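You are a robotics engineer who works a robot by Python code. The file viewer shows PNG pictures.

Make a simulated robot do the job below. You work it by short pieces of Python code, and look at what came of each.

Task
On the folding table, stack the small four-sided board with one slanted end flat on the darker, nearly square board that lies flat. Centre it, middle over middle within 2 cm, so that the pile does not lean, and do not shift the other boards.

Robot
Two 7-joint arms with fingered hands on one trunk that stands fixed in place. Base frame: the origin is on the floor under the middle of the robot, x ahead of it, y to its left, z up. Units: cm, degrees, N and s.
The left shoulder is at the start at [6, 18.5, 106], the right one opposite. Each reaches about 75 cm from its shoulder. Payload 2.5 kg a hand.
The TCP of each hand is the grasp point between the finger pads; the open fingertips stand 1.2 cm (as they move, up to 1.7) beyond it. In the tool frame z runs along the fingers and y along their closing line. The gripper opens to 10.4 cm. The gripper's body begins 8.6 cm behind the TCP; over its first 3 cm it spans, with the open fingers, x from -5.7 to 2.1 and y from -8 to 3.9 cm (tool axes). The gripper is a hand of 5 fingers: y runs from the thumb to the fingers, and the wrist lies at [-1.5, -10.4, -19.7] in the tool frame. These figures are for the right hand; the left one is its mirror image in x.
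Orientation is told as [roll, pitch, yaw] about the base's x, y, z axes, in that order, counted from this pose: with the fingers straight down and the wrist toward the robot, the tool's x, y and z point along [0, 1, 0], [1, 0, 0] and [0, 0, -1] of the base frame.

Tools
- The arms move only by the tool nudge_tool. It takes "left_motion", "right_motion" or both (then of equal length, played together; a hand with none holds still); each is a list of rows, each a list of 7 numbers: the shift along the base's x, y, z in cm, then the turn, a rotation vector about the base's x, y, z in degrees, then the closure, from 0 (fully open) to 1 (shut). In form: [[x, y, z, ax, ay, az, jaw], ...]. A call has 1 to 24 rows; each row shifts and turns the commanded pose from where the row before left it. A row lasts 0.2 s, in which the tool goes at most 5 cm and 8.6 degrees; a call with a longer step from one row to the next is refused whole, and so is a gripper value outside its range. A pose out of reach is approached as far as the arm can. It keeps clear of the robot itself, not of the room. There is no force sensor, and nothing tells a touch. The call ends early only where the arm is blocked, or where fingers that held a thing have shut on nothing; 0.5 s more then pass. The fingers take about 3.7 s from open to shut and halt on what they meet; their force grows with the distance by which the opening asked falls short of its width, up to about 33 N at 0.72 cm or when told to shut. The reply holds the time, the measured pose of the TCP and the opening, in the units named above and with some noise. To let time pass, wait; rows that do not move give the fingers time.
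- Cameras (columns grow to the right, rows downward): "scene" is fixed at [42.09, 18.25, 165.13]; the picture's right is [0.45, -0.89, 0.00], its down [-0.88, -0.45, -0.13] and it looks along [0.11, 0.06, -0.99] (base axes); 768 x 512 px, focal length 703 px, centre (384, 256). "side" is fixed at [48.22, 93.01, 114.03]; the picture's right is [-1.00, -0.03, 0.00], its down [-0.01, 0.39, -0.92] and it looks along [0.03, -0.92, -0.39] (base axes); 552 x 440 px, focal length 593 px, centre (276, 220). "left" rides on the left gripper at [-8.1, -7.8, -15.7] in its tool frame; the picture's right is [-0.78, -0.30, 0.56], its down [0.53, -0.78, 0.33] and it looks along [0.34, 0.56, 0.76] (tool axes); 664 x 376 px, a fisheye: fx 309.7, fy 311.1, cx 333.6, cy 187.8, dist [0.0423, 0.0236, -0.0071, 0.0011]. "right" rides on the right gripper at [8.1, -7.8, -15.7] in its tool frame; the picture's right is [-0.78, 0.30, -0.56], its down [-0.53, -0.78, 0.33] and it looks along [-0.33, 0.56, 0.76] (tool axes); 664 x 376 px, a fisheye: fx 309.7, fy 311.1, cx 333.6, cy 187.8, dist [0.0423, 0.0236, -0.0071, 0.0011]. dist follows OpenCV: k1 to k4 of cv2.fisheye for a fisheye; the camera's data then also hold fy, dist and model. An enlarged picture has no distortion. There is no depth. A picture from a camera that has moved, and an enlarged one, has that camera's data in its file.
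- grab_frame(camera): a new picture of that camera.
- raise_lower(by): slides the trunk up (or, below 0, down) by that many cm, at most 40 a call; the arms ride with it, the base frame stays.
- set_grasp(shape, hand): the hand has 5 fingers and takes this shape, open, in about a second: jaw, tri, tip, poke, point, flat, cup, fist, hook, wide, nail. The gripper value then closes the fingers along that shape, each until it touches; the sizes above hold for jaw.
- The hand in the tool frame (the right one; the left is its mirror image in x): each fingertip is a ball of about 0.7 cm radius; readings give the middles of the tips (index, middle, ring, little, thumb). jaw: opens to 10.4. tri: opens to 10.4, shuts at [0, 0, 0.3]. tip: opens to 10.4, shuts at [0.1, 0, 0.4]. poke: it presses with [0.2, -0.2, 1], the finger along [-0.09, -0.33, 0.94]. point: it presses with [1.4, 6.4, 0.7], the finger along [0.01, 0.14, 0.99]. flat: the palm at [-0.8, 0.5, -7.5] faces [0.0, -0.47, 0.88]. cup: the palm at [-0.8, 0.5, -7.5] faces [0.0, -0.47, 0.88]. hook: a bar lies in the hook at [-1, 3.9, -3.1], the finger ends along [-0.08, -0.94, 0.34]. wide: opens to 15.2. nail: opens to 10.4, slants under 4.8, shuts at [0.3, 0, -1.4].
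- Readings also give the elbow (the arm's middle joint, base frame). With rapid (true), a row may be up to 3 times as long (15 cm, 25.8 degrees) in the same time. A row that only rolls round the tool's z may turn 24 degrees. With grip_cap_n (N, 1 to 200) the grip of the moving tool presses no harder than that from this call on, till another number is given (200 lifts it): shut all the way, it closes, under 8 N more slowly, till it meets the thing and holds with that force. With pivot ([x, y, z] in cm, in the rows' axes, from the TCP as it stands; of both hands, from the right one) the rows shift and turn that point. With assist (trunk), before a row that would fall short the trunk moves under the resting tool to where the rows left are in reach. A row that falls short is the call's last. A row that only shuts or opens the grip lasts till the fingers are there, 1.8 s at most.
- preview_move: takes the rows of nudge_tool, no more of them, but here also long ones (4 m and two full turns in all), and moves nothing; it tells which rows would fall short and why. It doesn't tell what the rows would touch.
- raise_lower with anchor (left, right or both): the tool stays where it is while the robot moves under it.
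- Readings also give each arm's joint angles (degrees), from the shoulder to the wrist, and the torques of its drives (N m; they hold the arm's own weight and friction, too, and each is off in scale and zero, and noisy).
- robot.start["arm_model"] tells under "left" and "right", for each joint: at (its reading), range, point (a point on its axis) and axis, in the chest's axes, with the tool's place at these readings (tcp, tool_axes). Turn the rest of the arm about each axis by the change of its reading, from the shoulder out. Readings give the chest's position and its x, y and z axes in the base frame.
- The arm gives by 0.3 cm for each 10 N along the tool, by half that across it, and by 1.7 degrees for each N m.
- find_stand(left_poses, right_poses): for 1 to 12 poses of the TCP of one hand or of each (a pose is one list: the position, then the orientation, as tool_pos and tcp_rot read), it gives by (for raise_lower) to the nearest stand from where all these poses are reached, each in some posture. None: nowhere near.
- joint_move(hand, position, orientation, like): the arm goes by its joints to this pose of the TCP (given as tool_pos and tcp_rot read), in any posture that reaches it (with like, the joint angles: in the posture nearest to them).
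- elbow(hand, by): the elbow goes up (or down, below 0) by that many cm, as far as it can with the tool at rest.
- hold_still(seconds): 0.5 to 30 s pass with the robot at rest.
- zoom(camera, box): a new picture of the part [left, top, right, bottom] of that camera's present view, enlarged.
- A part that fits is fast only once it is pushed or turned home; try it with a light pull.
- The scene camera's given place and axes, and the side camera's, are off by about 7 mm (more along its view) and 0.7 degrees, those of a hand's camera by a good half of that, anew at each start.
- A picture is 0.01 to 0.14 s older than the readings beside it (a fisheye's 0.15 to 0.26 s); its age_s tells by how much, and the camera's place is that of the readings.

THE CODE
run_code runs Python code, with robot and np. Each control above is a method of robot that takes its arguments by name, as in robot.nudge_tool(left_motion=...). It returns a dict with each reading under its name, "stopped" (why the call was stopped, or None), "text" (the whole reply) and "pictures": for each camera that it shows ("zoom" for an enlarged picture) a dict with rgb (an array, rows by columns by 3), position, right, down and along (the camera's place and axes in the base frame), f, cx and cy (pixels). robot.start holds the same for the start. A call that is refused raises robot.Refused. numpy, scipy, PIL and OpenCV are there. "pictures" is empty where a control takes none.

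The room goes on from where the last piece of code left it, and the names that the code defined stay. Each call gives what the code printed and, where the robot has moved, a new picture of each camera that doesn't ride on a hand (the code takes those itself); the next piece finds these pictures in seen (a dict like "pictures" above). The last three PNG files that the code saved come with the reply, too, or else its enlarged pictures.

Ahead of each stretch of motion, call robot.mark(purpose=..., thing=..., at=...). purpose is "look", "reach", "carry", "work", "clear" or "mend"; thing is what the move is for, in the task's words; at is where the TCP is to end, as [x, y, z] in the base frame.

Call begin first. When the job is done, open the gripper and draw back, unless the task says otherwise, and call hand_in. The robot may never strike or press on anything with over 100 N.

Request:
begin()

```text
The code runs in /workdir/runs/start0.
clock: 0.0
left_tool_pos: [34.97, 39.72, 100.31]
left_tcp_rot: [0.0, 0.1, 0.0]
left_gripper_width: 10.39
left_shape: jaw
left_fingertips: [[-0.7, 5.78, 0.29], [1.1, 5.91, 0.45], [2.79, 6.03, -0.02], [4.28, 5.73, -1.89], [-0.07, -5.91, 0.22]]
left_joint angles: [55.8, 109.7, -33.0, 113.3, 102.6, -71.0, 12.4]
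left_joint torques: [3.11, 3.96, 5.36, -1.67, -0.19, 0.73, -0.04]
left_elbow: [0.29, 44.34, 111.91]
right_tool_pos: [43.2, 3.9, 93.97]
right_tcp_rot: [0.0, 0.1, 0.0]
right_gripper_width: 10.39
right_shape: jaw
right_fingertips: [[0.65, 5.81, 0.31], [-1.11, 5.84, 0.37], [-2.8, 5.91, -0.06], [-4.31, 5.69, -1.85], [-0.04, -5.87, 0.11]]
right_joint angles: [102.8, 14.4, -86.3, 106.9, -113.3, 94.2, -89.0]
right_joint torques: [7.75, 1.0, 7.15, -1.69, -0.61, 0.04, 0.12]
right_elbow: [31.97, -23.09, 111.97]
trunk travel left (down, up): [-61.5, 23.5]
chest position: [0.28, 0.24, 106.07]
chest axes: [[1.0, 0.0004, -0.0028], [-0.0004, 1.0, -0.0021], [0.0028, 0.0021, 1.0]]
at 0 s; pictures: scene, side
```

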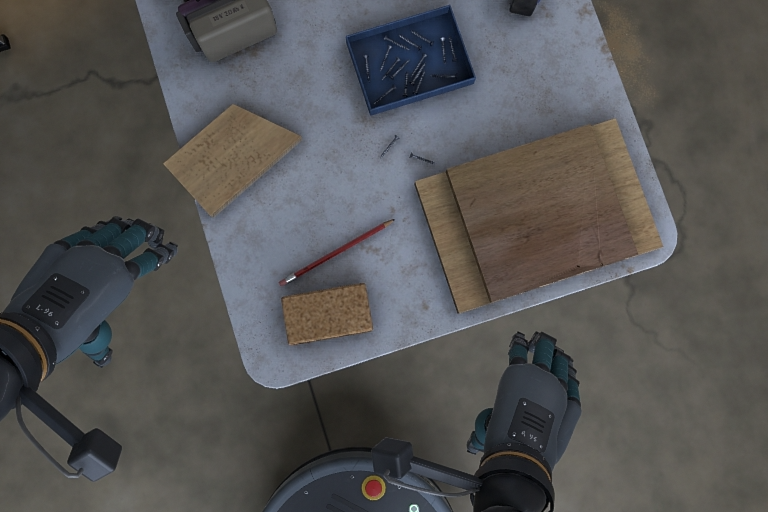

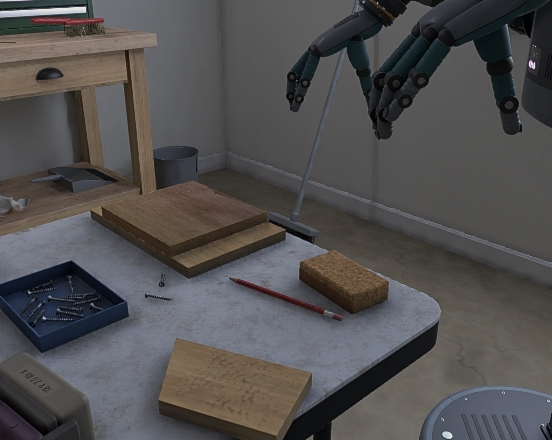

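```python
from PIL import Image
import json
print(robot.start.keys())
for k,p in robot.start['pictures'].items():
    print(k,{a:b for a,b in p.items() if a!='rgb'})
print(robot.start['arm_model'])
Z={}
Z['s1']=robot.zoom(camera='scene',box=[150,90,330,230])['pictures']['zoom']
Z['d1']=robot.zoom(camera='side',box=[140,310,330,440])['pictures']['zoom']
for k,p in Z.items():
    print(k,p['rgb'].shape,{a:b for a,b in p.items() if a!='rgb'})
```

```text
dict_keys(['stopped', 'text', 'clock', 'left_tool_pos', 'left_tcp_rot', 'left_gripper_width', 'left_shape', 'left_fingertips', 'left_joint angles', 'left_joint torques', 'left_elbow', 'right_tool_pos', 'right_tcp_rot', 'right_gripper_width', 'right_shape', 'right_fingertips', 'right_joint angles', 'right_joint torques', 'right_elbow', 'trunk travel left (down, up)', 'chest position', 'chest axes', 'pictures', 'arm_model'])
scene {'position': array([ 42.09,  18.25, 165.13]), 'right': array([ 0.4532, -0.8914,  0.    ]), 'down': array([-0.8842, -0.4495, -0.1275]), 'along': array([ 0.1137,  0.0578, -0.9918]), 'f': 703.4, 'cx': 384.0, 'cy': 256.0, 'age_s': 0.023}
right {'position': array([ 35.36,  12.14, 109.72]), 'right': array([ 0.2962, -0.7761,  0.5567]), 'down': array([-0.7782, -0.534 , -0.3306]), 'along': array([ 0.5538, -0.3354, -0.7621]), 'f': 309.7, 'cx': 333.6, 'cy': 187.8, 'fy': 311.1, 'dist': array([ 0.0423,  0.0236, -0.0071,  0.0011]), 'model': 'fisheye', 'age_s': 0.244}
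left {'position': array([ 27.41,  31.59, 116.22]), 'right': array([-0.2965, -0.7768, -0.5556]), 'down': array([-0.7778,  0.534 , -0.3314]), 'along': array([ 0.5541,  0.334 , -0.7625]), 'f': 309.7, 'cx': 333.6, 'cy': 187.8, 'fy': 311.1, 'dist': array([ 0.0423,  0.0236, -0.0071,  0.0011]), 'model': 'fisheye', 'age_s': 0.177}
side {'position': array([ 48.22,  93.01, 114.03]), 'right': array([-0.9996, -0.0277,  0.    ]), 'down': array([-0.0109,  0.3941, -0.919 ]), 'along': array([ 0.0255, -0.9187, -0.3942]), 'f': 593.3, 'cx': 276.0, 'cy': 220.0, 'age_s': 0.032}
{'left': {'at': [55.76, 109.73, -33.0, 113.28, 102.64, -70.99, 12.42], 'range': [[-66.0, 170.0], [-23.0, 147.0], [-147.0, 147.0], [2.0, 144.0], [-164.0, 164.0], [-115.0, 115.0], [-172.0, 172.0]], 'point': [[5.7, 12.26, 0.04], [5.7, 18.28, 0.05], [3.44, 25.9, 1.6], [-0.06, 44.05, 6.02], [7.74, 44.26, 9.14], [23.91, 40.73, 14.32], [27.24, 40.74, 9.95]], 'axis': [[0.0, -1.0, -0.0021], [0.5603, -0.0017, 0.8283], [0.2796, -0.9409, -0.1911], [0.3488, 0.2849, -0.8928], [-0.9322, 0.2038, -0.2991], [-0.1707, -0.9763, -0.1332], [-0.6054, -0.0027, 0.7959]], 'slides': [False, False, False, False, False, False, False], 'tcp': [34.44, 39.29, -5.36], 'tool_axes': [[-0.0005, 1.0, 0.0031], [1.0, 0.0004, 0.0045], [0.0045, 0.0031, -1.0]]}, 'right': {'at': [102.78, 14.4, -86.32, 106.92, -113.3, 94.23, -88.96], 'range': [[-66.0, 170.0], [-23.0, 147.0], [-147.0, 147.0], [2.0, 144.0], [-164.0, 164.0], [-115.0, 115.0], [-172.0, 172.0]], 'point': [[5.7, -12.7, -0.01], [5.7, -18.72, -0.03], [13.35, -20.74, 1.73], [31.64, -23.51, 6.06], [33.12, -15.29, 6.97], [32.13, 2.0, 7.87], [35.46, 2.01, 3.49]], 'axis': [[0.0, -1.0, -0.0021], [0.224, 0.002, -0.9746], [0.944, -0.2491, 0.2164], [-0.2391, -0.0642, 0.9689], [-0.0572, 0.997, 0.0519], [-0.7957,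 -0.0141, -0.6055], [0.6055, 0.0022, -0.7958]], 'slides': [False, False, False, False, False, False, False], 'tcp': [42.66, 3.56, -11.8], 'tool_axes': [[0.0019, 1.0, 0.0043], [1.0, -0.0019, 0.0046], [0.0047, 0.0043, -1.0]]}}
s1 (512, 768, 3) {'position': array([ 42.09,  18.25, 165.13]), 'right': array([ 0.4532, -0.8914,  0.    ]), 'down': array([-0.8842, -0.4495, -0.1275]), 'along': array([ 0.1137,  0.0578, -0.9918]), 'f': 2572.3, 'cx': 910.6, 'cy': 607.1, 'age_s': 0.023}
d1 (440, 552, 3) {'position': array([ 48.22,  93.01, 114.03]), 'right': array([-0.9996, -0.0277,  0.    ]), 'down': array([-0.0109,  0.3941, -0.919 ]), 'along': array([ 0.0255, -0.9187, -0.3942]), 'f': 1723.6, 'cx': 395.1, 'cy': -199.2, 'age_s': 0.032}
at 0 s; pictures: 002_zoom.png, 003_zoom.png
```

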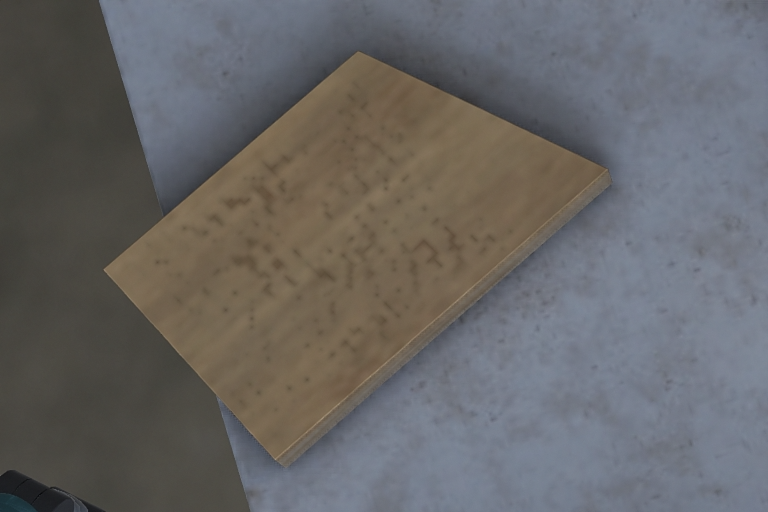

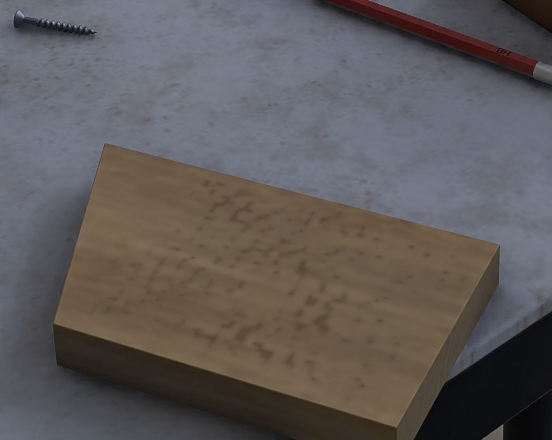

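```python
Z['s2']=robot.zoom(camera='scene',box=[390,105,690,325])['pictures']['zoom']
Z['d2']=robot.zoom(camera='side',box=[80,160,300,290])['pictures']['zoom']
for k in ['s2','d2']:
    p=Z[k]
    print(k,p['rgb'].shape,{a:b for a,b in p.items() if a!='rgb'})
    Image.fromarray(p['rgb']).save(k+'.png')
P=robot.start['pictures']
Image.fromarray(np.vstack([P['left']['rgb'],P['right']['rgb']])).save('hands.png')
```

```text
s2 (512, 768, 3) {'position': array([ 42.09,  18.25, 165.13]), 'right': array([ 0.4532, -0.8914,  0.    ]), 'down': array([-0.8842, -0.4495, -0.1275]), 'along': array([ 0.1137,  0.0578, -0.9918]), 'f': 1636.9, 'cx': 20.9, 'cy': 351.4, 'age_s': 0.023}
d2 (440, 552, 3) {'position': array([ 48.22,  93.01, 114.03]), 'right': array([-0.9996, -0.0277,  0.    ]), 'down': array([-0.0109,  0.3941, -0.919 ]), 'along': array([ 0.0255, -0.9187, -0.3942]), 'f': 1488.6, 'cx': 491.8, 'cy': 207.5, 'age_s': 0.032}
at 0 s; pictures: s2.png, d2.png, hands.png
```

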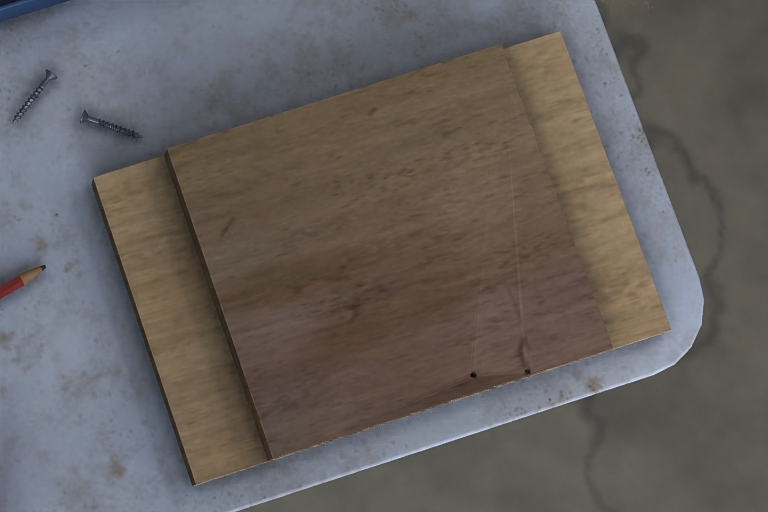

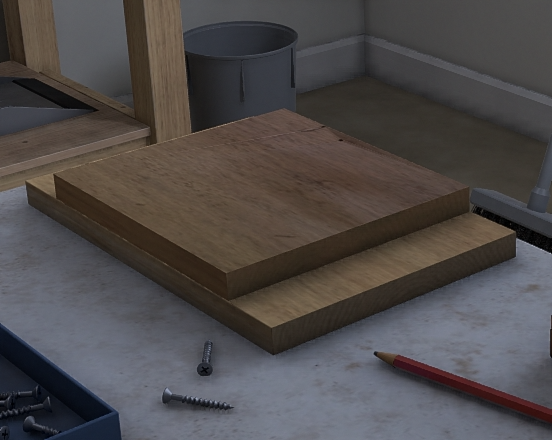

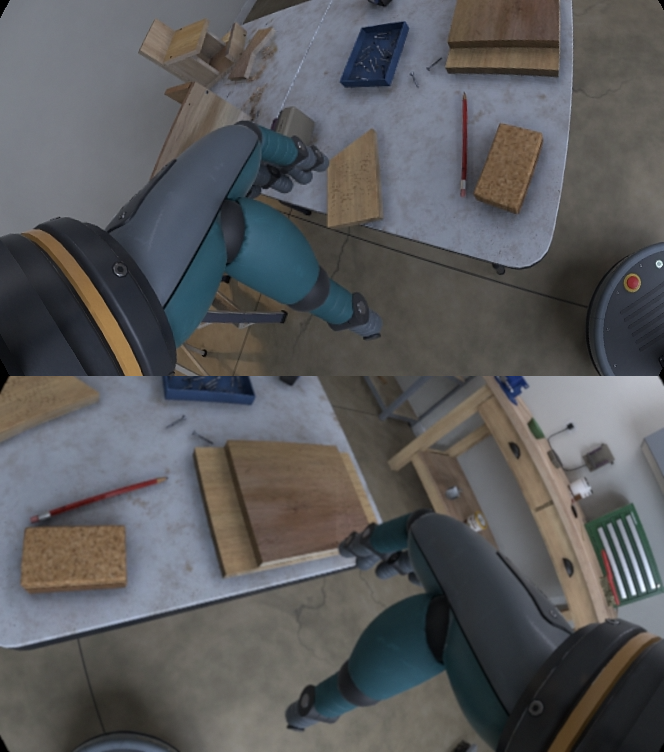

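```python
import cv2
np.set_printoptions(precision=2,suppress=True,linewidth=160)
def ray(p,u,v):
    if p.get('model')=='fisheye':
        K=np.array([[p['f'],0,p['cx']],[0,p['fy'],p['cy']],[0,0,1.]])
        x,y=cv2.fisheye.undistortPoints(np.array([[[u,v]]],float),K,np.array(p['dist'],float))[0,0]
    else:
        x=(u-p['cx'])/p['f'];y=(v-p['cy'])/p.get('fy',p['f'])
    d=np.array(p['along'])+x*np.array(p['right'])+y*np.array(p['down'])
    return np.array(p['position'],float),d/np.linalg.norm(d)
def tri(obs):
    A=np.zeros((3,3));b=np.zeros(3);R=[ray(*o) for o in obs]
    for o,d in R:
        M=np.eye(3)-np.outer(d,d);A+=M;b+=M@o
    X=np.linalg.solve(A,b)
    return X,[round(float(np.linalg.norm(np.cross(X-o,d))),2) for o,d in R]
def onz(p,u,v,z):
    o,d=ray(p,u,v);return o+d*(z-o[2])/d[2]
def proj(p,X):
    X=np.atleast_2d(X)-np.array(p['position'])
    c=np.stack([X@p['right'],X@p['down'],X@p['along']],1)
    if p.get('model')=='fisheye':
        K=np.array([[p['f'],0,p['cx']],[0,p['fy'],p['cy']],[0,0,1.]])
        return cv2.fisheye.distortPoints((c[:,:2]/c[:,2:]).reshape(-1,1,2),K,np.array(p['dist'],float)).reshape(-1,2)
    return np.stack([p['cx']+p['f']*c[:,0]/c[:,2],p['cy']+p.get('fy',p['f'])*c[:,1]/c[:,2]],1)
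sm={'A':((608,169),(105,144)),'B':((358,52),(54,323)),'C':((104,270),(397,429)),'D':((276,460),(500,245))}
for k,(a,b) in sm.items(): print(k,*tri([(Z['s1'],*a),(Z['d1'],*b)]))
print('Dlow',*tri([(Z['s1'],284,468),(Z['d1'],499,283)]))
dk={'1':((167,150),(227,273)),'2':((503,44),(54,174)),'3':((613,347),(284,108)),'4':((273,459),(470,187))}
for k,(a,b) in dk.items(): print(k,*tri([(Z['s2'],*a),(Z['d2'],*b)]))
lb={'1':((94,178),(273,328)),'2':((560,32),(26,181)),'4':((196,484),(516,232))}
for k,(a,b) in lb.items(): print('low',k,*tri([(Z['s2'],*a),(Z['d2'],*b)]))
Z['l1']=robot.zoom(camera='left',box=[290,110,430,240])['pictures']['zoom']
Z['l2']=robot.zoom(camera='left',box=[120,0,330,150])['pictures']['zoom']
Z['r1']=robot.zoom(camera='right',box=[180,40,400,220])['pictures']['zoom']
```

```text
A [60.79 39.84 77.37] [0.38, 0.38]
B [60.57 49.7  77.4 ] [0.36, 0.36]
C [49.61 53.94 77.31] [0.36, 0.36]
D [46.38 45.34 77.32] [0.39, 0.39]
Dlow [46.36 45.41 75.8 ] [0.36, 0.36]
1 [64.84 21.16 79.28] [0.37, 0.37]
2 [78.29  7.55 79.42] [0.36, 0.36]
3 [65.8  -4.47 79.66] [0.42, 0.42]
4 [52.36  8.91 79.35] [0.48, 0.48]
low 1 [62.03 24.09 77.53] [0.43, 0.43]
low 2 [81.08  4.84 77.8 ] [0.32, 0.32]
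low 4 [49.51 11.81 77.66] [0.48, 0.48]
at 0 s; pictures: 006_zoom.png, 007_zoom.png, 008_zoom.png
```

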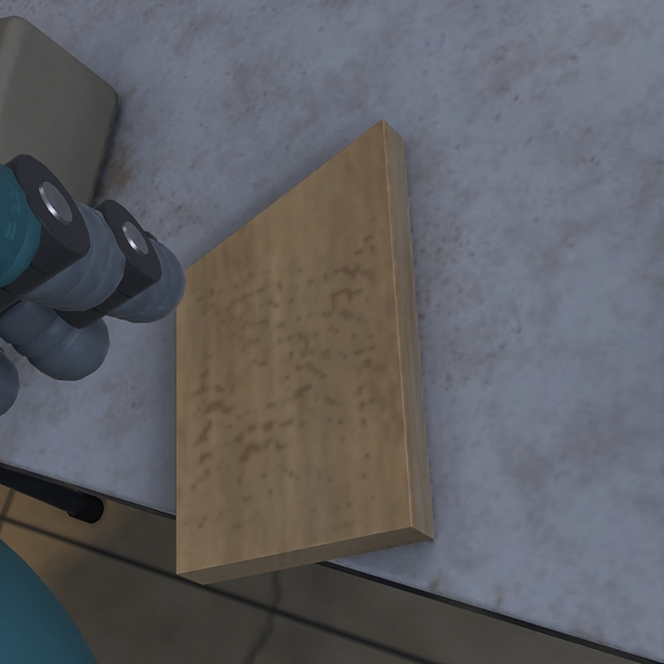

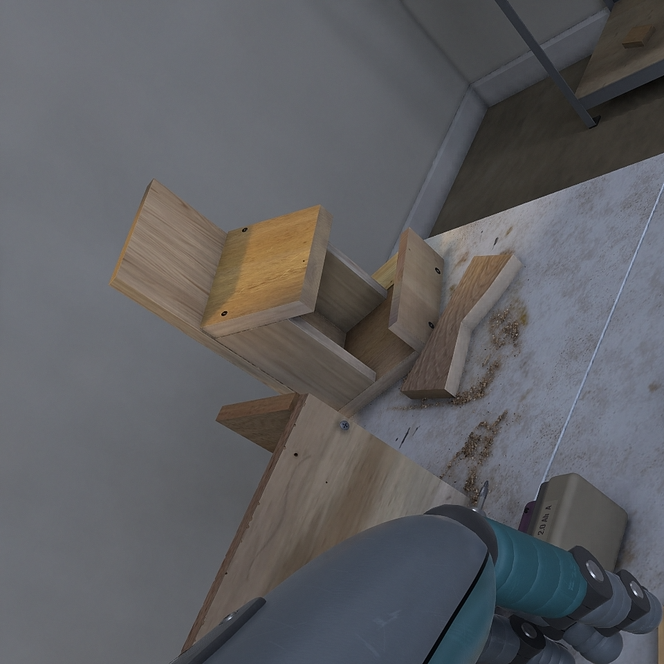

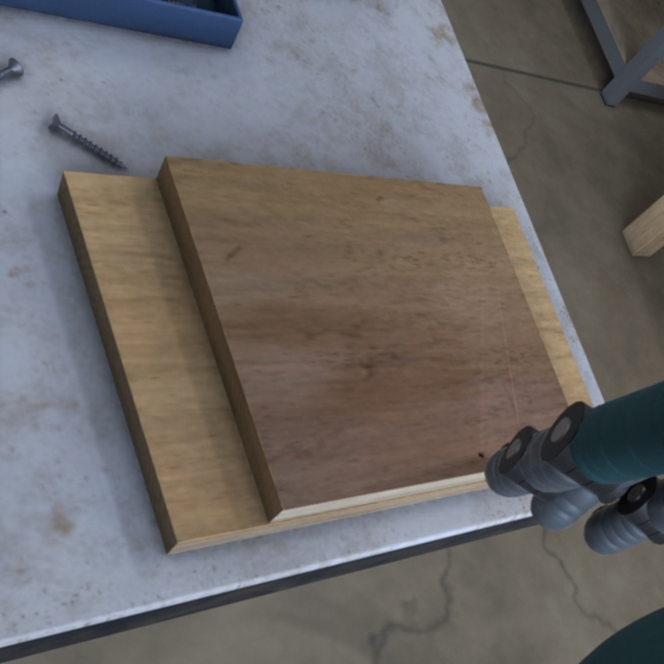

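```python
from scipy.spatial.transform import Rotation as Rot
from PIL import ImageDraw
R0=np.array([[0,1,0],[1,0,0],[0,0,-1.]]).T
def Rtool(rpy): return Rot.from_euler('xyz',rpy,degrees=True).as_matrix()@R0
def tips(r,h): return np.array(r[h+'_tool_pos'])+np.array(r[h+'_fingertips'])@Rtool(r[h+'_tcp_rot']).T
def draw(p,pts,name,rad=None,polys=()):
    im=Image.fromarray(p['rgb']).copy();d=ImageDraw.Draw(im)
    for X in pts:
        u,v=proj(p,X)[0]
        r=3 if rad is None else rad*p['f']/((X-p['position'])@p['along'])
        d.ellipse([u-r,v-r,u+r,v+r],outline=(255,0,0));d.point([u,v],fill=(255,255,0))
    for po in polys:
        uv=[tuple(x) for x in proj(p,po)];d.line(uv+uv[:1],fill=(0,255,0))
    if name: im.save(name)
    return np.array(im)
S=robot.start
T=np.vstack([tips(S,'left'),tips(S,'right')]);print(T)
Z['sL']=robot.zoom(camera='scene',box=[20,200,220,380])['pictures']['zoom']
Z['sR']=robot.zoom(camera='scene',box=[430,320,630,470])['pictures']['zoom']
Z['dH']=robot.zoom(camera='side',box=[275,20,540,160])['pictures']['zoom']
for k in ['sL','sR','dH']: draw(Z[k],T,k+'.png',0.7)
```

```text
[[ 40.75  39.02 100.01]
 [ 40.88  40.82  99.85]
 [ 41.    42.51 100.32]
 [ 40.7   44.   102.19]
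 [ 29.06  39.65 100.1 ]
 [ 49.01   4.55  93.65]
 [ 49.04   2.79  93.59]
 [ 49.11   1.1   94.02]
 [ 48.89  -0.41  95.81]
 [ 37.33   3.86  93.87]]
at 0 s; pictures: sL.png, sR.png, dH.png
```

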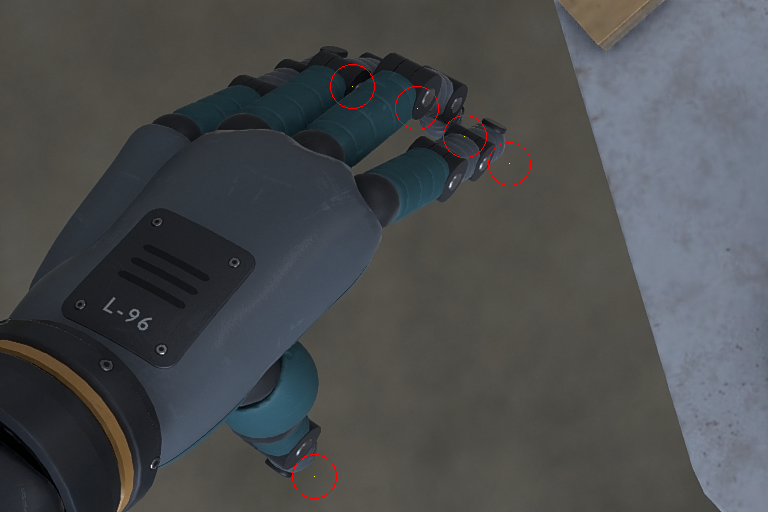

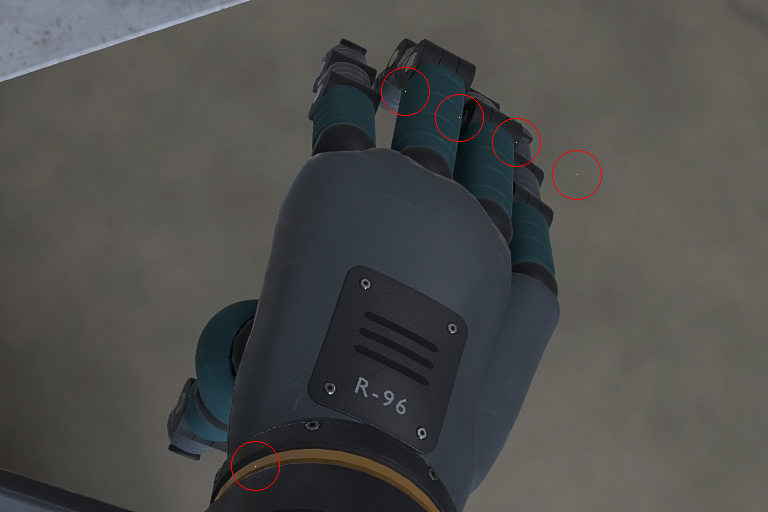

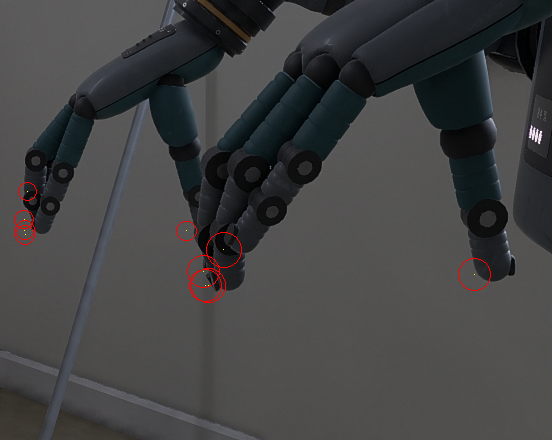

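```python
def zz(k,cam,u,v,h=25):
    Z[k]=robot.zoom(camera=cam,box=[int(u-h),int(v-h),int(u+h),int(v+h)])['pictures']['zoom'];return Z[k]
zz('sLt','scene',100,350,35);zz('sLi','scene',155,245,35);zz('sRt','scene',480,440,35);zz('sRi','scene',530,350,35)
zz('dLt','side',510,115,35);zz('dLi','side',390,115,35);zz('dRi','side',300,90,35)
def g(a): return (255*(a/255.)**0.65).astype(np.uint8)
Image.fromarray(g(np.vstack([np.hstack([Z['sLt']['rgb'],Z['sLi']['rgb']]),np.hstack([Z['sRt']['rgb'],Z['sRi']['rgb']])]))).save('a.png')
Image.fromarray(g(np.hstack([Z[k]['rgb'] for k in ['dLt','dLi','dRi']]))).save('b.png')
zz('lLt','left',365,320,35);zz('lLi','left',305,165,35);zz('rRt','right',302,335,35);zz('rRi','right',365,178,35)
Image.fromarray(g(np.vstack([np.hstack([draw(Z[k],T[:5],None,0.7) for k in ['lLt','lLi']]),np.hstack([draw(Z[k],T[5:],None,0.7) for k in ['rRt','rRi']])]))).save('c.png')
print({k:Z[k]['rgb'].shape for k in Z})
```

```text
{'s1': (512, 768, 3), 'd1': (440, 552, 3), 's2': (512, 768, 3), 'd2': (440, 552, 3), 'l1': (664, 664, 3), 'l2': (664, 664, 3), 'r1': (664, 664, 3), 'sL': (512, 768, 3), 'sR': (512, 768, 3), 'dH': (440, 552, 3), 'sLt': (512, 768, 3), 'sLi': (512, 768, 3), 'sRt': (512, 768, 3), 'sRi': (512, 768, 3), 'dLt': (440, 552, 3), 'dLi': (440, 552, 3), 'dRi': (440, 552, 3), 'lLt': (664, 664, 3), 'lLi': (664, 664, 3), 'rRt': (664, 664, 3), 'rRi': (664, 664, 3)}
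at 0 s; pictures: a.png, b.png, c.png
```

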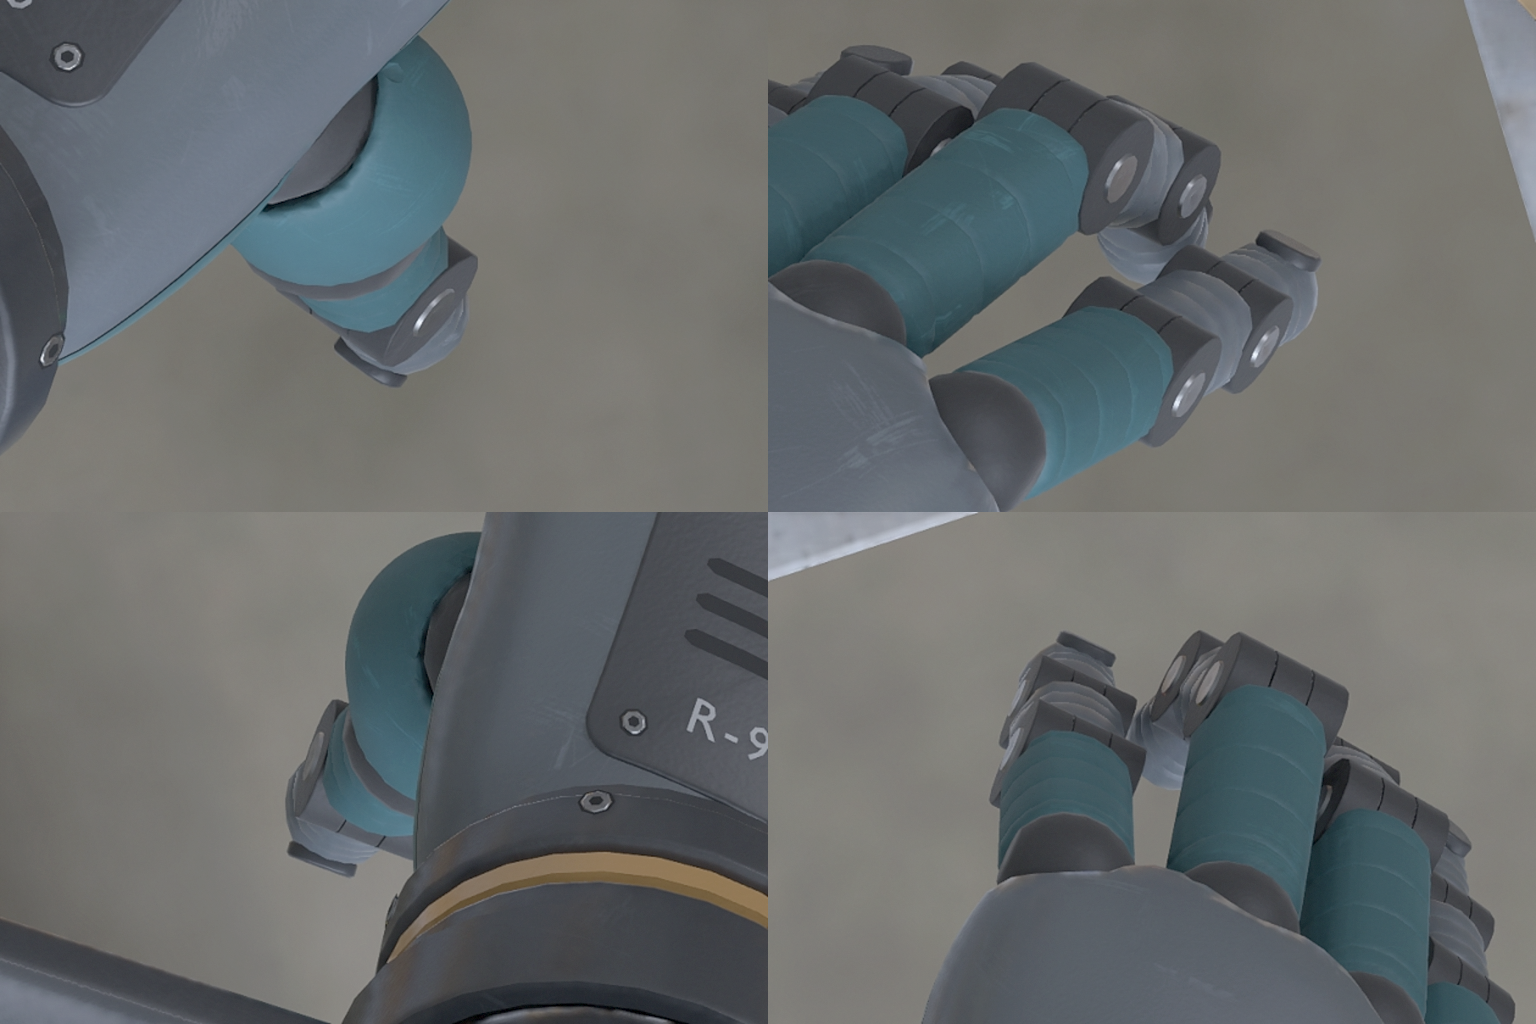

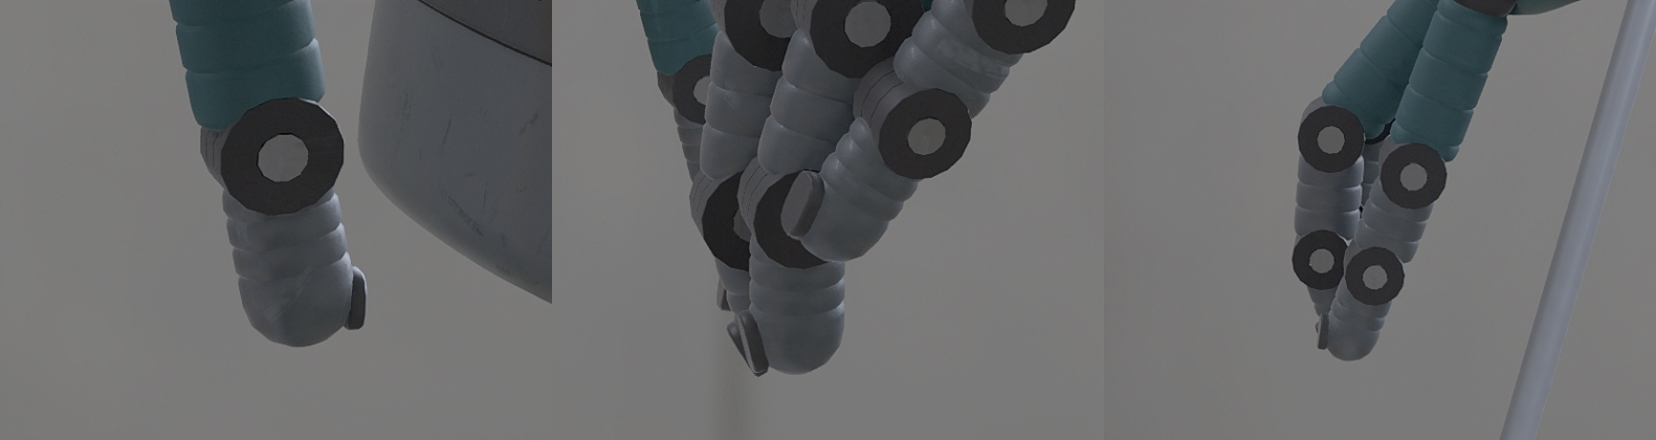

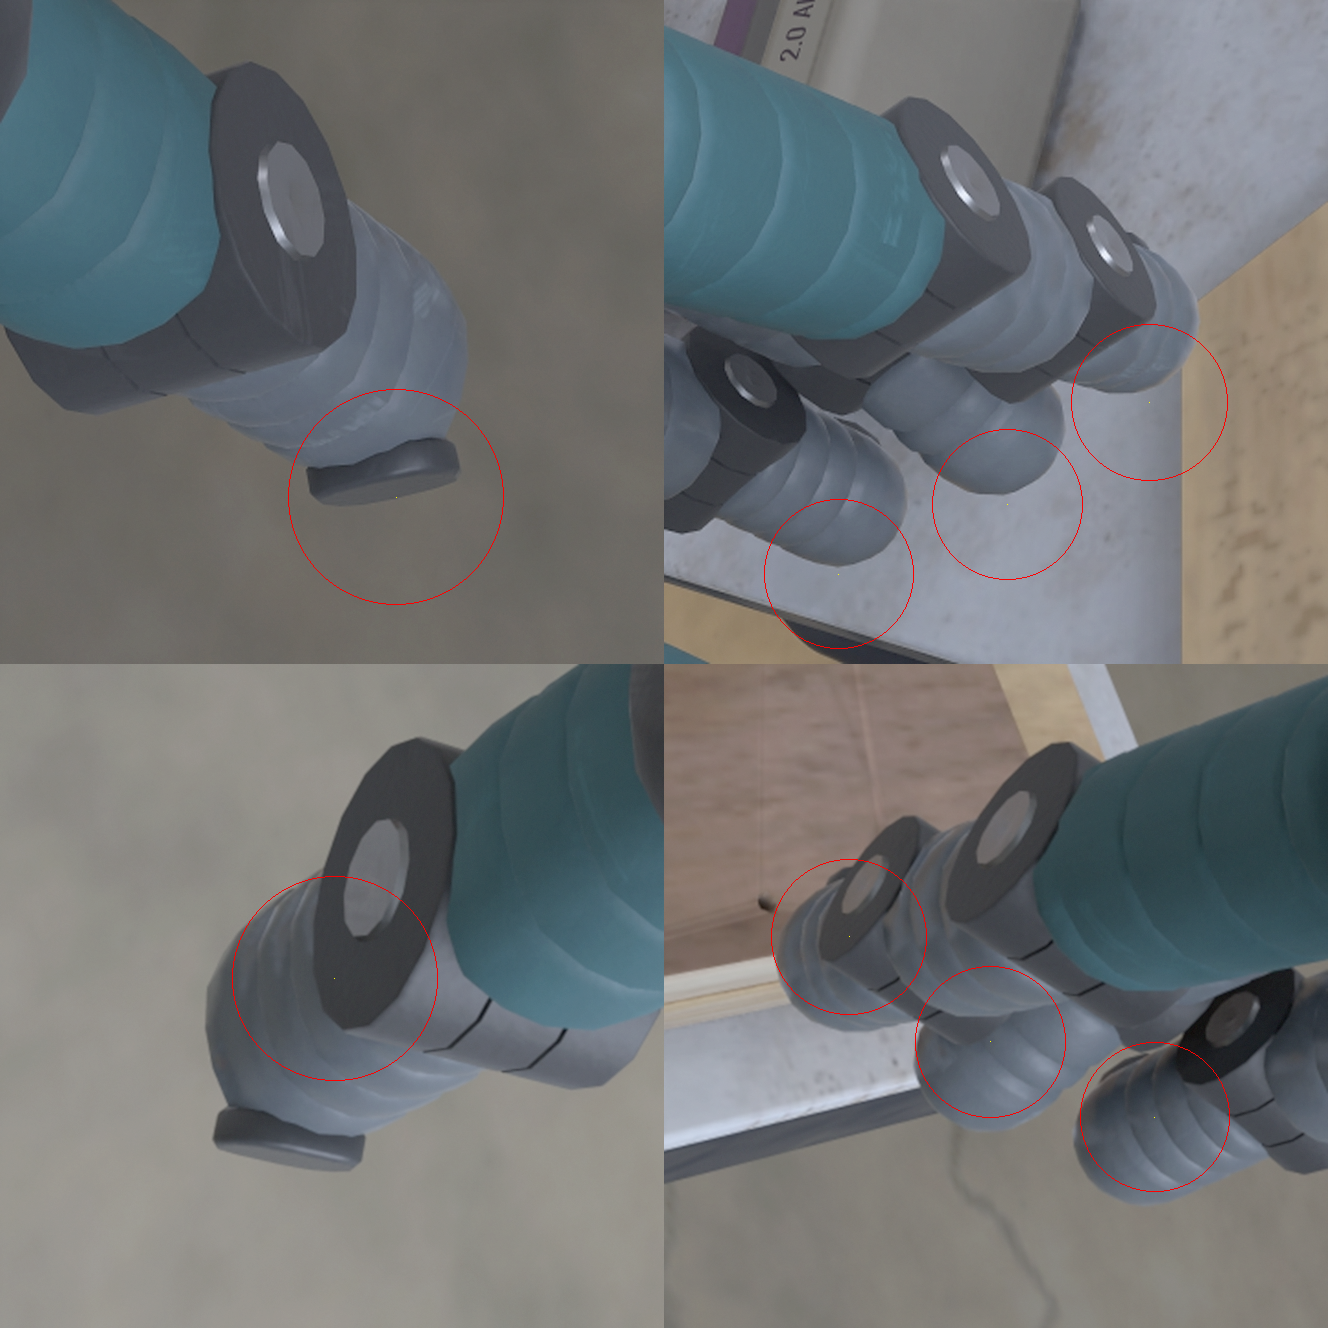

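```python
Z['l3']=robot.zoom(camera='left',box=[435,0,575,100])['pictures']['zoom']
Z['r2']=robot.zoom(camera='right',box=[0,0,180,160])['pictures']['zoom']
Z['s3']=robot.zoom(camera='scene',box=[120,0,420,300])['pictures']['zoom']
```

```text
at 0 s; pictures: 023_zoom.png, 024_zoom.png, 025_zoom.png
```

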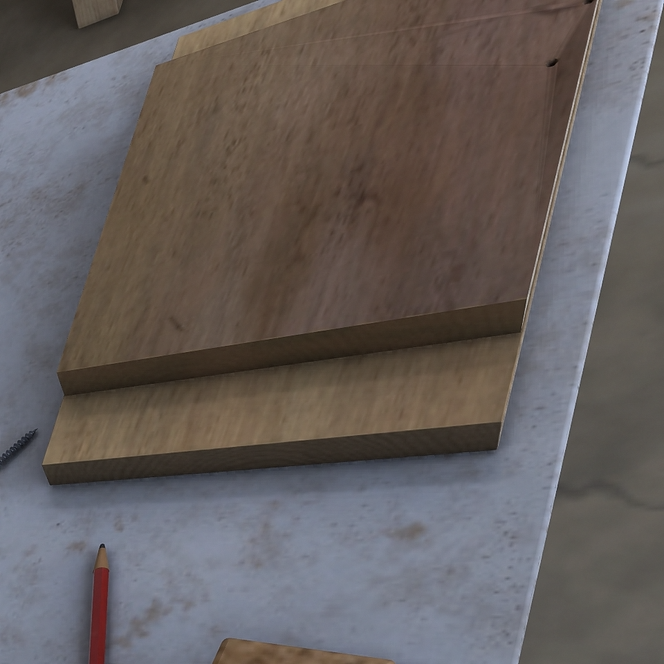

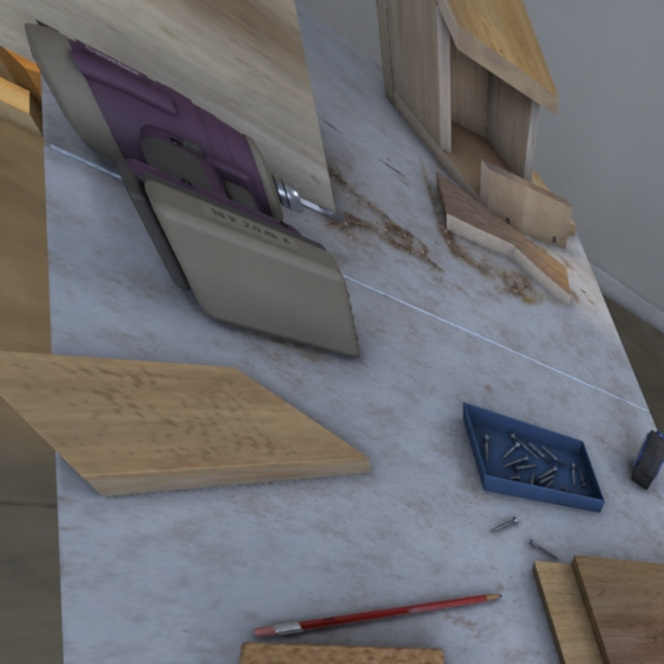

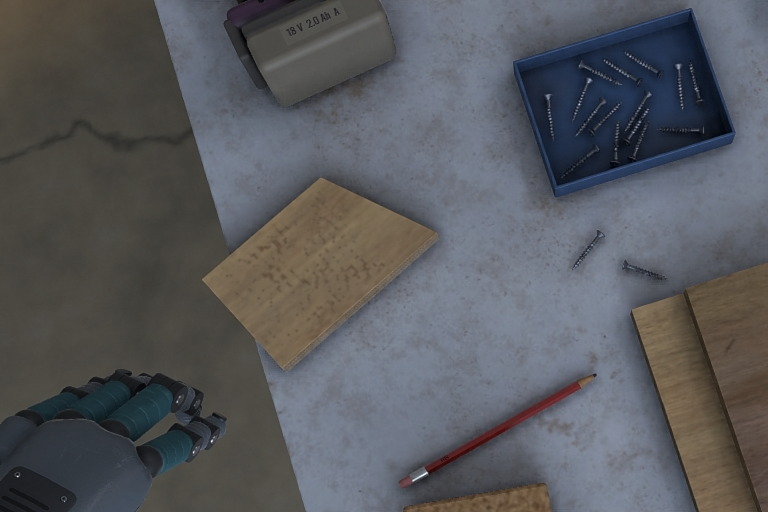

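```python
from scipy.optimize import least_squares
camof=lambda k:{'s':'scene','d':'side','l':'left','r':'right'}[k[0]]
CAMS=['scene','side','left','right']
def corr(p,c):
    M=np.stack([p['right'],p['down'],p['along']],1)
    M2=M@Rot.from_rotvec(c[3:],degrees=True).as_matrix()
    q=dict(p);q['position']=np.array(p['position'])+M@c[:3];q['right'],q['down'],q['along']=M2.T
    return q
known=[('sLt',405,312,T[4]),('sLi',494,293,T[0]),('sLi',387,228,T[1]),('sRt',338,300,T[9]),('sRi',301,178,T[5]),('sRi',412,230,T[6]),
('dLt',298,290,T[4]),('dLi',245,327,T[2]),('dLi',291,215,T[3]),('dRi',246,336,T[5]),
('lLt',350,350,T[4]),('lLi',456,316,T[0]),('lLi',326,420,T[1]),('lLi',169,493,T[2]),
('rRt',322,358,T[9]),('rRi',188,291,T[5]),('rRi',324,393,T[6]),('rRi',484,467,T[7])]
# (pic,u,v,xy name,z level)
obs=[]
for k,(a,b) in sm.items(): obs+=[('s1',*a,k,'sm'),('d1',*b,k,'sm')]
for k,(a,b) in dk.items(): obs+=[('s2',*a,'k'+k,'dk'),('d2',*b,'k'+k,'dk')]
for k,(a,b) in lb.items(): obs+=[('s2',*a,'b'+k,'lb'),('d2',*b,'b'+k,'lb')]
obs+=[('s1',284,468,'D','t'),('d1',499,283,'D','t'),('s1',611,184,'A','t'),('d1',57,365,'B','t'),
('l1',384,121,'A','sm'),('l1',412,526,'D','sm'),('l1',177,573,'C','sm'),('l1',433,538,'D','t'),('l1',202,585,'C','t'),('l1',403,138,'A','t'),
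('r1',165,156,'k1','dk'),('r1',481,186,'k2','dk'),('r1',282,511,'k4','dk'),('r1',65,171,'b1','lb'),('r1',177,541,'b4','lb'),('r1',514,208,'b2','lb'),('r1',169,554,'b4','t'),('r1',57,195,'b1','t'),
('l3',58,373,'k1','dk'),('l3',157,65,'k2','dk'),('l3',526,298,'k4','dk'),('l3',42,464,'b1','lb'),('l3',501,421,'b4','lb'),('l3',179,37,'b2','lb'),('l3',50,485,'b1','t'),('l3',497,449,'b4','t'),('l3',65,395,'k1','lb'),('l3',522,331,'k4','lb'),
('d2',274,355,'b1','t'),('d2',515,257,'b4','t'),('d2',228,300,'k1','lb'),
('r2',236,366,'B','sm'),('r2',369,457,'A','sm'),('r2',372,473,'A','t'),('r2',104,496,'D','t')]
def solve():
    global CC,XY,ZL
    names=sorted({o[3] for o in obs});lv=['t','sm','lb','dk']
    x0=[0.]*24
    for n in names:
        o=[o for o in obs if o[3]==n][0];x0+=list(onz(Z[o[0]],o[1],o[2],78)[:2])
    x0+=[75.8,77.4,77.6,79.4]
    def unpack(x):
        return {c:x[6*i:6*i+6] for i,c in enumerate(CAMS)},{n:x[24+2*i:26+2*i] for i,n in enumerate(names)},dict(zip(lv,x[-4:]))
    def res(x,v=False):
        C,xy,zl=unpack(x);r=[]
        for c in CAMS:
            s=np.array([.7,.7,1.2,.7,.7,.7])*(1 if c in('scene','side') else .6);r+=list(C[c]/s)
        for k,u,w,X in known:
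            p=corr(Z[k],C[camof(k)]);e=(proj(p,X)[0]-[u,w])*((X-p['position'])@p['along'])/p['f'];r+=list(e/0.12)
            if v: print(k,e)
        for k,u,w,n,l in obs:
            X=np.array([*xy[n],zl[l]]);p=corr(Z[k],C[camof(k)]);e=(proj(p,X)[0]-[u,w]);sc=((X-p['position'])@p['along'])/p['f'];r+=list(e*sc/np.hypot(0.04,sc))
            if v and np.linalg.norm(e*sc)>.12: print(k,n,l,e*sc)
        return np.array(r)
    s=least_squares(res,x0,loss='soft_l1',f_scale=2);res(s.x,True)
    CC,XY,ZL=unpack(s.x);sd=np.sqrt(np.diag(np.linalg.inv(s.jac.T@s.jac)))
    print(s.cost,CC,XY,ZL,sd[24:],sep='\n')
solve()
A,B,C_,D=[XY[k] for k in 'ABCD']
print(np.linalg.norm(A-D),np.linalg.norm(B-C_),np.linalg.norm(C_-D),np.degrees(np.arctan2(*(A-D)[::-1])),np.degrees(np.arctan2(*(B-C_)[::-1])),np.degrees(np.arctan2(*(C_-D)[::-1])))
```

```text
sLt [-0.04  0.  ]
sLi [0.   0.05]
sLi [-0.07 -0.01]
sRt [ 0.12 -0.06]
sRi [-0.04 -0.02]
sRi [-0.03  0.02]
dLt [0.05 0.05]
dLi [-0.05 -0.05]
dLi [-0.04  0.01]
dRi [ 0.01 -0.06]
lLt [ 0.03 -0.01]
lLi [0.07 0.02]
lLi [-0.    0.02]
lLi [-0.08 -0.01]
rRt [ 0.04 -0.09]
rRi [-0.07  0.03]
rRi [-0.01  0.05]
rRi [0.03 0.06]
r2 B sm [-0.04  0.12]
21.853476924250618
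{'scene': array([ 0.31,  0.17, -1.78, -0.34,  0.84, -0.28]), 'side': array([-0.29,  0.24, -0.22, -0.32, -0.58, -0.19]), 'left': array([ 0.33,  0.73, -0.4 , -0.13, -0.31,  0.16]), 'right': array([ 0.08, -0.15,  0.03,  0.13, -0.1 ,  0.08])}
{'A': array([61.67, 38.78]), 'B': array([61.41, 48.94]), 'C': array([50.02, 53.15]), 'D': array([46.75, 44.32]), 'b1': array([63.15, 22.5 ]), 'b2': array([83.23,  2.45]), 'b4': array([50.26,  9.56]), 'k1': array([66.1 , 19.49]), 'k2': array([80.27,  5.35]), 'k3': array([67.44, -7.47]), 'k4': array([53.26,  6.6 ])}
{'t': np.float64(74.04941032449358), 'sm': np.float64(75.69980914965623), 'lb': np.float64(75.77220512868512), 'dk': np.float64(77.48721628778216)}
[0.12 0.09 0.14 0.12 0.11 0.12 0.09 0.09 0.12 0.07 0.18 0.12 0.08 0.07 0.12 0.07 0.17 0.11 0.13 0.13 0.09 0.08 0.12 0.12 0.12 0.12]
15.911062390713743 12.147464929092251 9.418372084593717 -20.400901167208435 -20.295373790120312 69.69571116766953
at 0 s; pictures: none, as the robot has not moved
```

```python
def centroid(P):
    P=np.array(P);Q=np.roll(P,-1,0);cr=P[:,0]*Q[:,1]-Q[:,0]*P[:,1];return ((P+Q)*cr[:,None]).sum(0)/(3*cr.sum())
cs=centroid([A,B,C_,D]);kd=centroid([XY['k%d'%i] for i in (1,2,3,4)])
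u=(A-D)/np.linalg.norm(A-D);w=np.array([-u[1],u[0]]);bb=D+u*15.91/2+w*9.42/2
print(cs,bb,kd)
AM=S['arm_model'];CH=np.array(S['chest axes']).T
def fk(h,q,chest=S['chest position']):
    m=AM[h];R=np.eye(3);t=np.zeros(3);pts=[]
    for i in range(7):
        p=np.array(m['point'][i]);a=np.array(m['axis'][i]);a/=np.linalg.norm(a)
        pts.append(R@p+t)
        Ri=Rot.from_rotvec(a*np.radians(q[i]-m['at'][i])).as_matrix()
        t=R@(p-Ri@p)+t;R=R@Ri
    return CH@(R@np.array(m['tcp'])+t)+chest,CH@R@np.array(m['tool_axes']).T,np.array(pts)@CH.T+chest
for e in (2,5,10,15,20,30,40,50,60):
    q=list(AM['left']['at']);q[3]=e;_,_,pt=fk('left',q);print(e,np.linalg.norm(pt[5]-pt[1]))
G=[*cs,75.4,0,0,69.6]
for yaw in (45,20,10,0,-5,-10,-20,-30,-45):
    r=robot.find_stand(left_poses=[G,[*kd,78.9,0,0,yaw]]);print(yaw,r['text'])
```

```text
[54.93 46.08] [55.85 45.96] [66.77  6.  ]
2 52.564525756972394
5 52.62729219531561
10 52.65180643800954
15 52.57617599471605
20 52.400545056075224
30 51.75081190292426
40 50.70756318596625
50 49.27875889811629
60 47.475304348164855
45 by: None
20 by: None
10 by: None
0 by: None
-5 by: None
-10 by: None
-20 by: None
-30 by: None
-45 by: None
at 0 s; pictures: scene, side
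```

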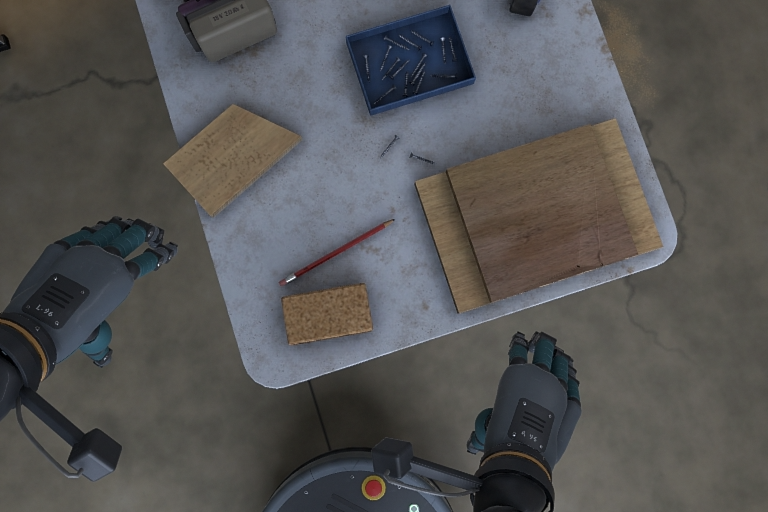

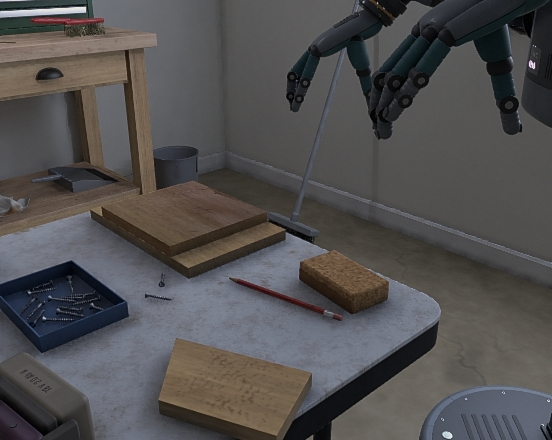

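```python
def rpy_of(R): return Rot.from_matrix(R@R0.T).as_euler('xyz',degrees=True)
def fs(*poses): return robot.find_stand(left_poses=[[float(x) for x in p] for p in poses])['by']
print('G',fs(G))
WR=np.array([1.5,-10.4,-19.7]);SH=np.array([5.98,18.52])
def wd(p): 
    W=np.array(p[:3])+Rtool(p[3:])@WR;return round(np.linalg.norm(W[:2]-SH),1),round(W[2],1)
print(wd(G))
for roll,pitch,yaw in [(0,0,-4),(0,-3,-4),(0,-6,-5),(0,-9,-5),(0,-12,-5),(-10,0,13),(-10,-3,11),(-10,-6,10),(-15,-3,18),(-20,-3,24),(-25,-3,28)]:
    p=[*kd,78.9,roll,pitch,yaw];print(roll,pitch,yaw,wd(p),fs(p))
def row_to(p0,R_0,p1,R_1,j): return [*map(float,np.array(p1)-p0),*map(float,Rot.from_matrix(R_1@R_0.T).as_rotvec(degrees=True)),float(j)]
def prev(poses,cur=None,h='left'):
    cur=cur or S
    p=np.array(cur[h+'_tool_pos']);R=Rtool(cur[h+'_tcp_rot']);rows=[]
    for q in poses:
        rows.append(row_to(p,R,q[:3],Rtool(q[3:]),0));p=np.array(q[:3]);R=Rtool(q[3:])
    return robot.preview_move(**{h+'_motion':rows})
print(prev([[*cs,83,0,0,69.6],G,[*cs,85,0,0,69.6],[*kd,85,0,0,-4],[*kd,78.9,0,0,-4]])['text'])
```

```text
G -10.0
(np.float64(47.6), np.float64(95.1))
0 0 -4 (np.float64(51.6), np.float64(98.6)) None
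0 -3 -4 (np.float64(50.5), np.float64(98.0)) None
0 -6 -5 (np.float64(49.6), np.float64(97.4)) -10.0
0 -9 -5 (np.float64(48.6), np.float64(96.7)) -10.0
0 -12 -5 (np.float64(47.7), np.float64(96.0)) -10.0
-10 0 13 (np.float64(50.6), np.float64(98.0)) None
-10 -3 11 (np.float64(49.7), np.float64(97.5)) -10.0
-10 -6 10 (np.float64(48.8), np.float64(96.8)) -10.0
-15 -3 18 (np.float64(49.0), np.float64(97.0)) -10.0
-20 -3 24 (np.float64(48.1), np.float64(96.3)) -10.0
-25 -3 28 (np.float64(47.2), np.float64(95.6)) -10.0
every row is in reach
left fingertips at the last pose, as now bent (base frame): [[72.4, 4.9, 78.7], [72.6, 6.6, 78.6], [72.9, 8.3, 79.0], [72.7, 9.8, 80.9], [60.8, 6.3, 78.8]]
at 0 s; pictures: scene, side
```

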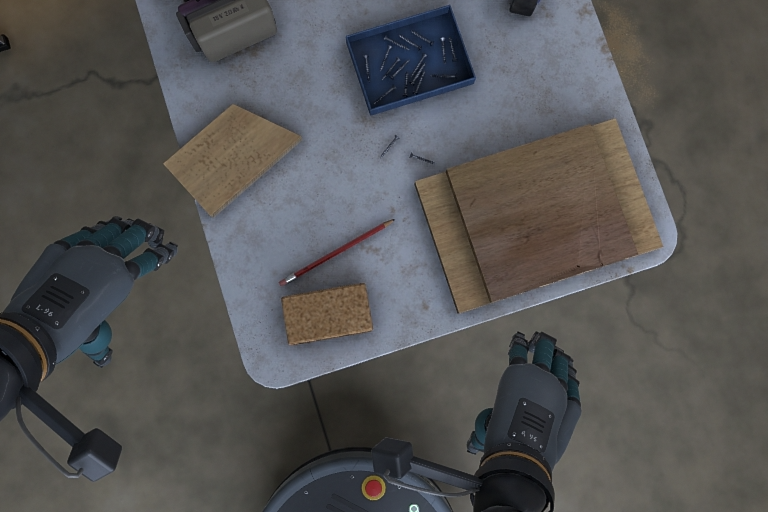

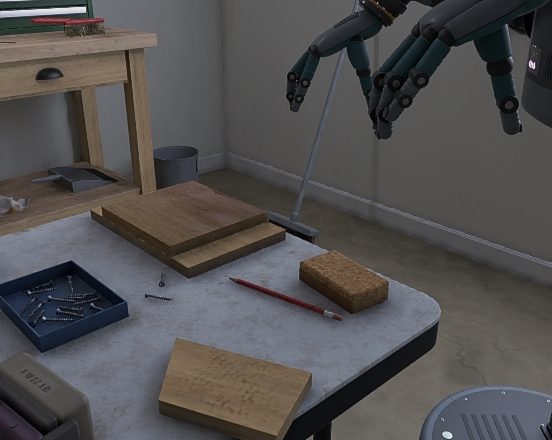

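```python
from scipy.spatial.transform import Slerp
LEAN=(-7,-1.5)
gxy=cs+u*0.4
G=[*gxy,75.55,*LEAN,69.65];PRE=[*gxy,81.5,*LEAN,69.65]
for yaw in (0,4,8,12,16,20): print(yaw,wd([*kd,79,*LEAN,yaw]))
RG=Rtool(G[3:]);print(RG,wd(G))
print((np.array(S['left_fingertips'])@RG.T+G[:3]-[*D,74.05])@np.array([[*u,0],[*w,0],[0,0,1]]).T)
print(prev([PRE,G,[*gxy,84,*LEAN,69.65],[62,26,86,*LEAN,38],[*kd,83,*LEAN,8],[*kd,78.9,*LEAN,8],[*(kd+[-3,1]),90,*LEAN,8]])['text'])
print(prev([[38,-16,95,0,0,0]],h='right')['text'])
sc=corr(P['scene'],CC['scene'])
print('battery',onz(sc,213,60,78),onz(sc,275,33,78),'cork',onz(sc,327,314,77.5),'table corner',onz(sc,262,385,74))
```

```text
0 (np.float64(50.6), np.float64(98.1))
4 (np.float64(50.5), np.float64(98.1))
8 (np.float64(50.5), np.float64(98.1))
12 (np.float64(50.5), np.float64(98.1))
16 (np.float64(50.6), np.float64(98.1))
20 (np.float64(50.8), np.float64(98.1))
[[-0.93  0.35  0.12]
 [ 0.35  0.94 -0.02]
 [-0.12  0.03 -0.99]] (np.float64(45.8), np.float64(94.6))
[[ 8.18 10.29  1.45]
 [ 6.41 10.43  1.07]
 [ 4.68 10.54  1.34]
 [ 2.97 10.19  3.  ]
 [ 7.55 -1.4   1.14]]
every row is in reach
left fingertips at the last pose, as now bent (base frame): [[69.5, 7.1, 90.0], [69.4, 8.7, 89.7], [69.2, 10.5, 89.9], [68.7, 12.1, 91.6], [57.9, 6.0, 89.7]]
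every row is in reach
right fingertips at the last pose, as now bent (base frame): [[43.7, -15.5, 94.8], [43.8, -17.2, 94.7], [43.8, -18.9, 95.1], [43.6, -20.4, 97.0], [32.0, -16.0, 94.8]]
battery [64.98 53.34 78.  ] [72.01 47.9  78.  ] cork [42.35 24.62 77.5 ] table corner [30.39 28.12 74.  ]
at 0 s; pictures: scene, side
```

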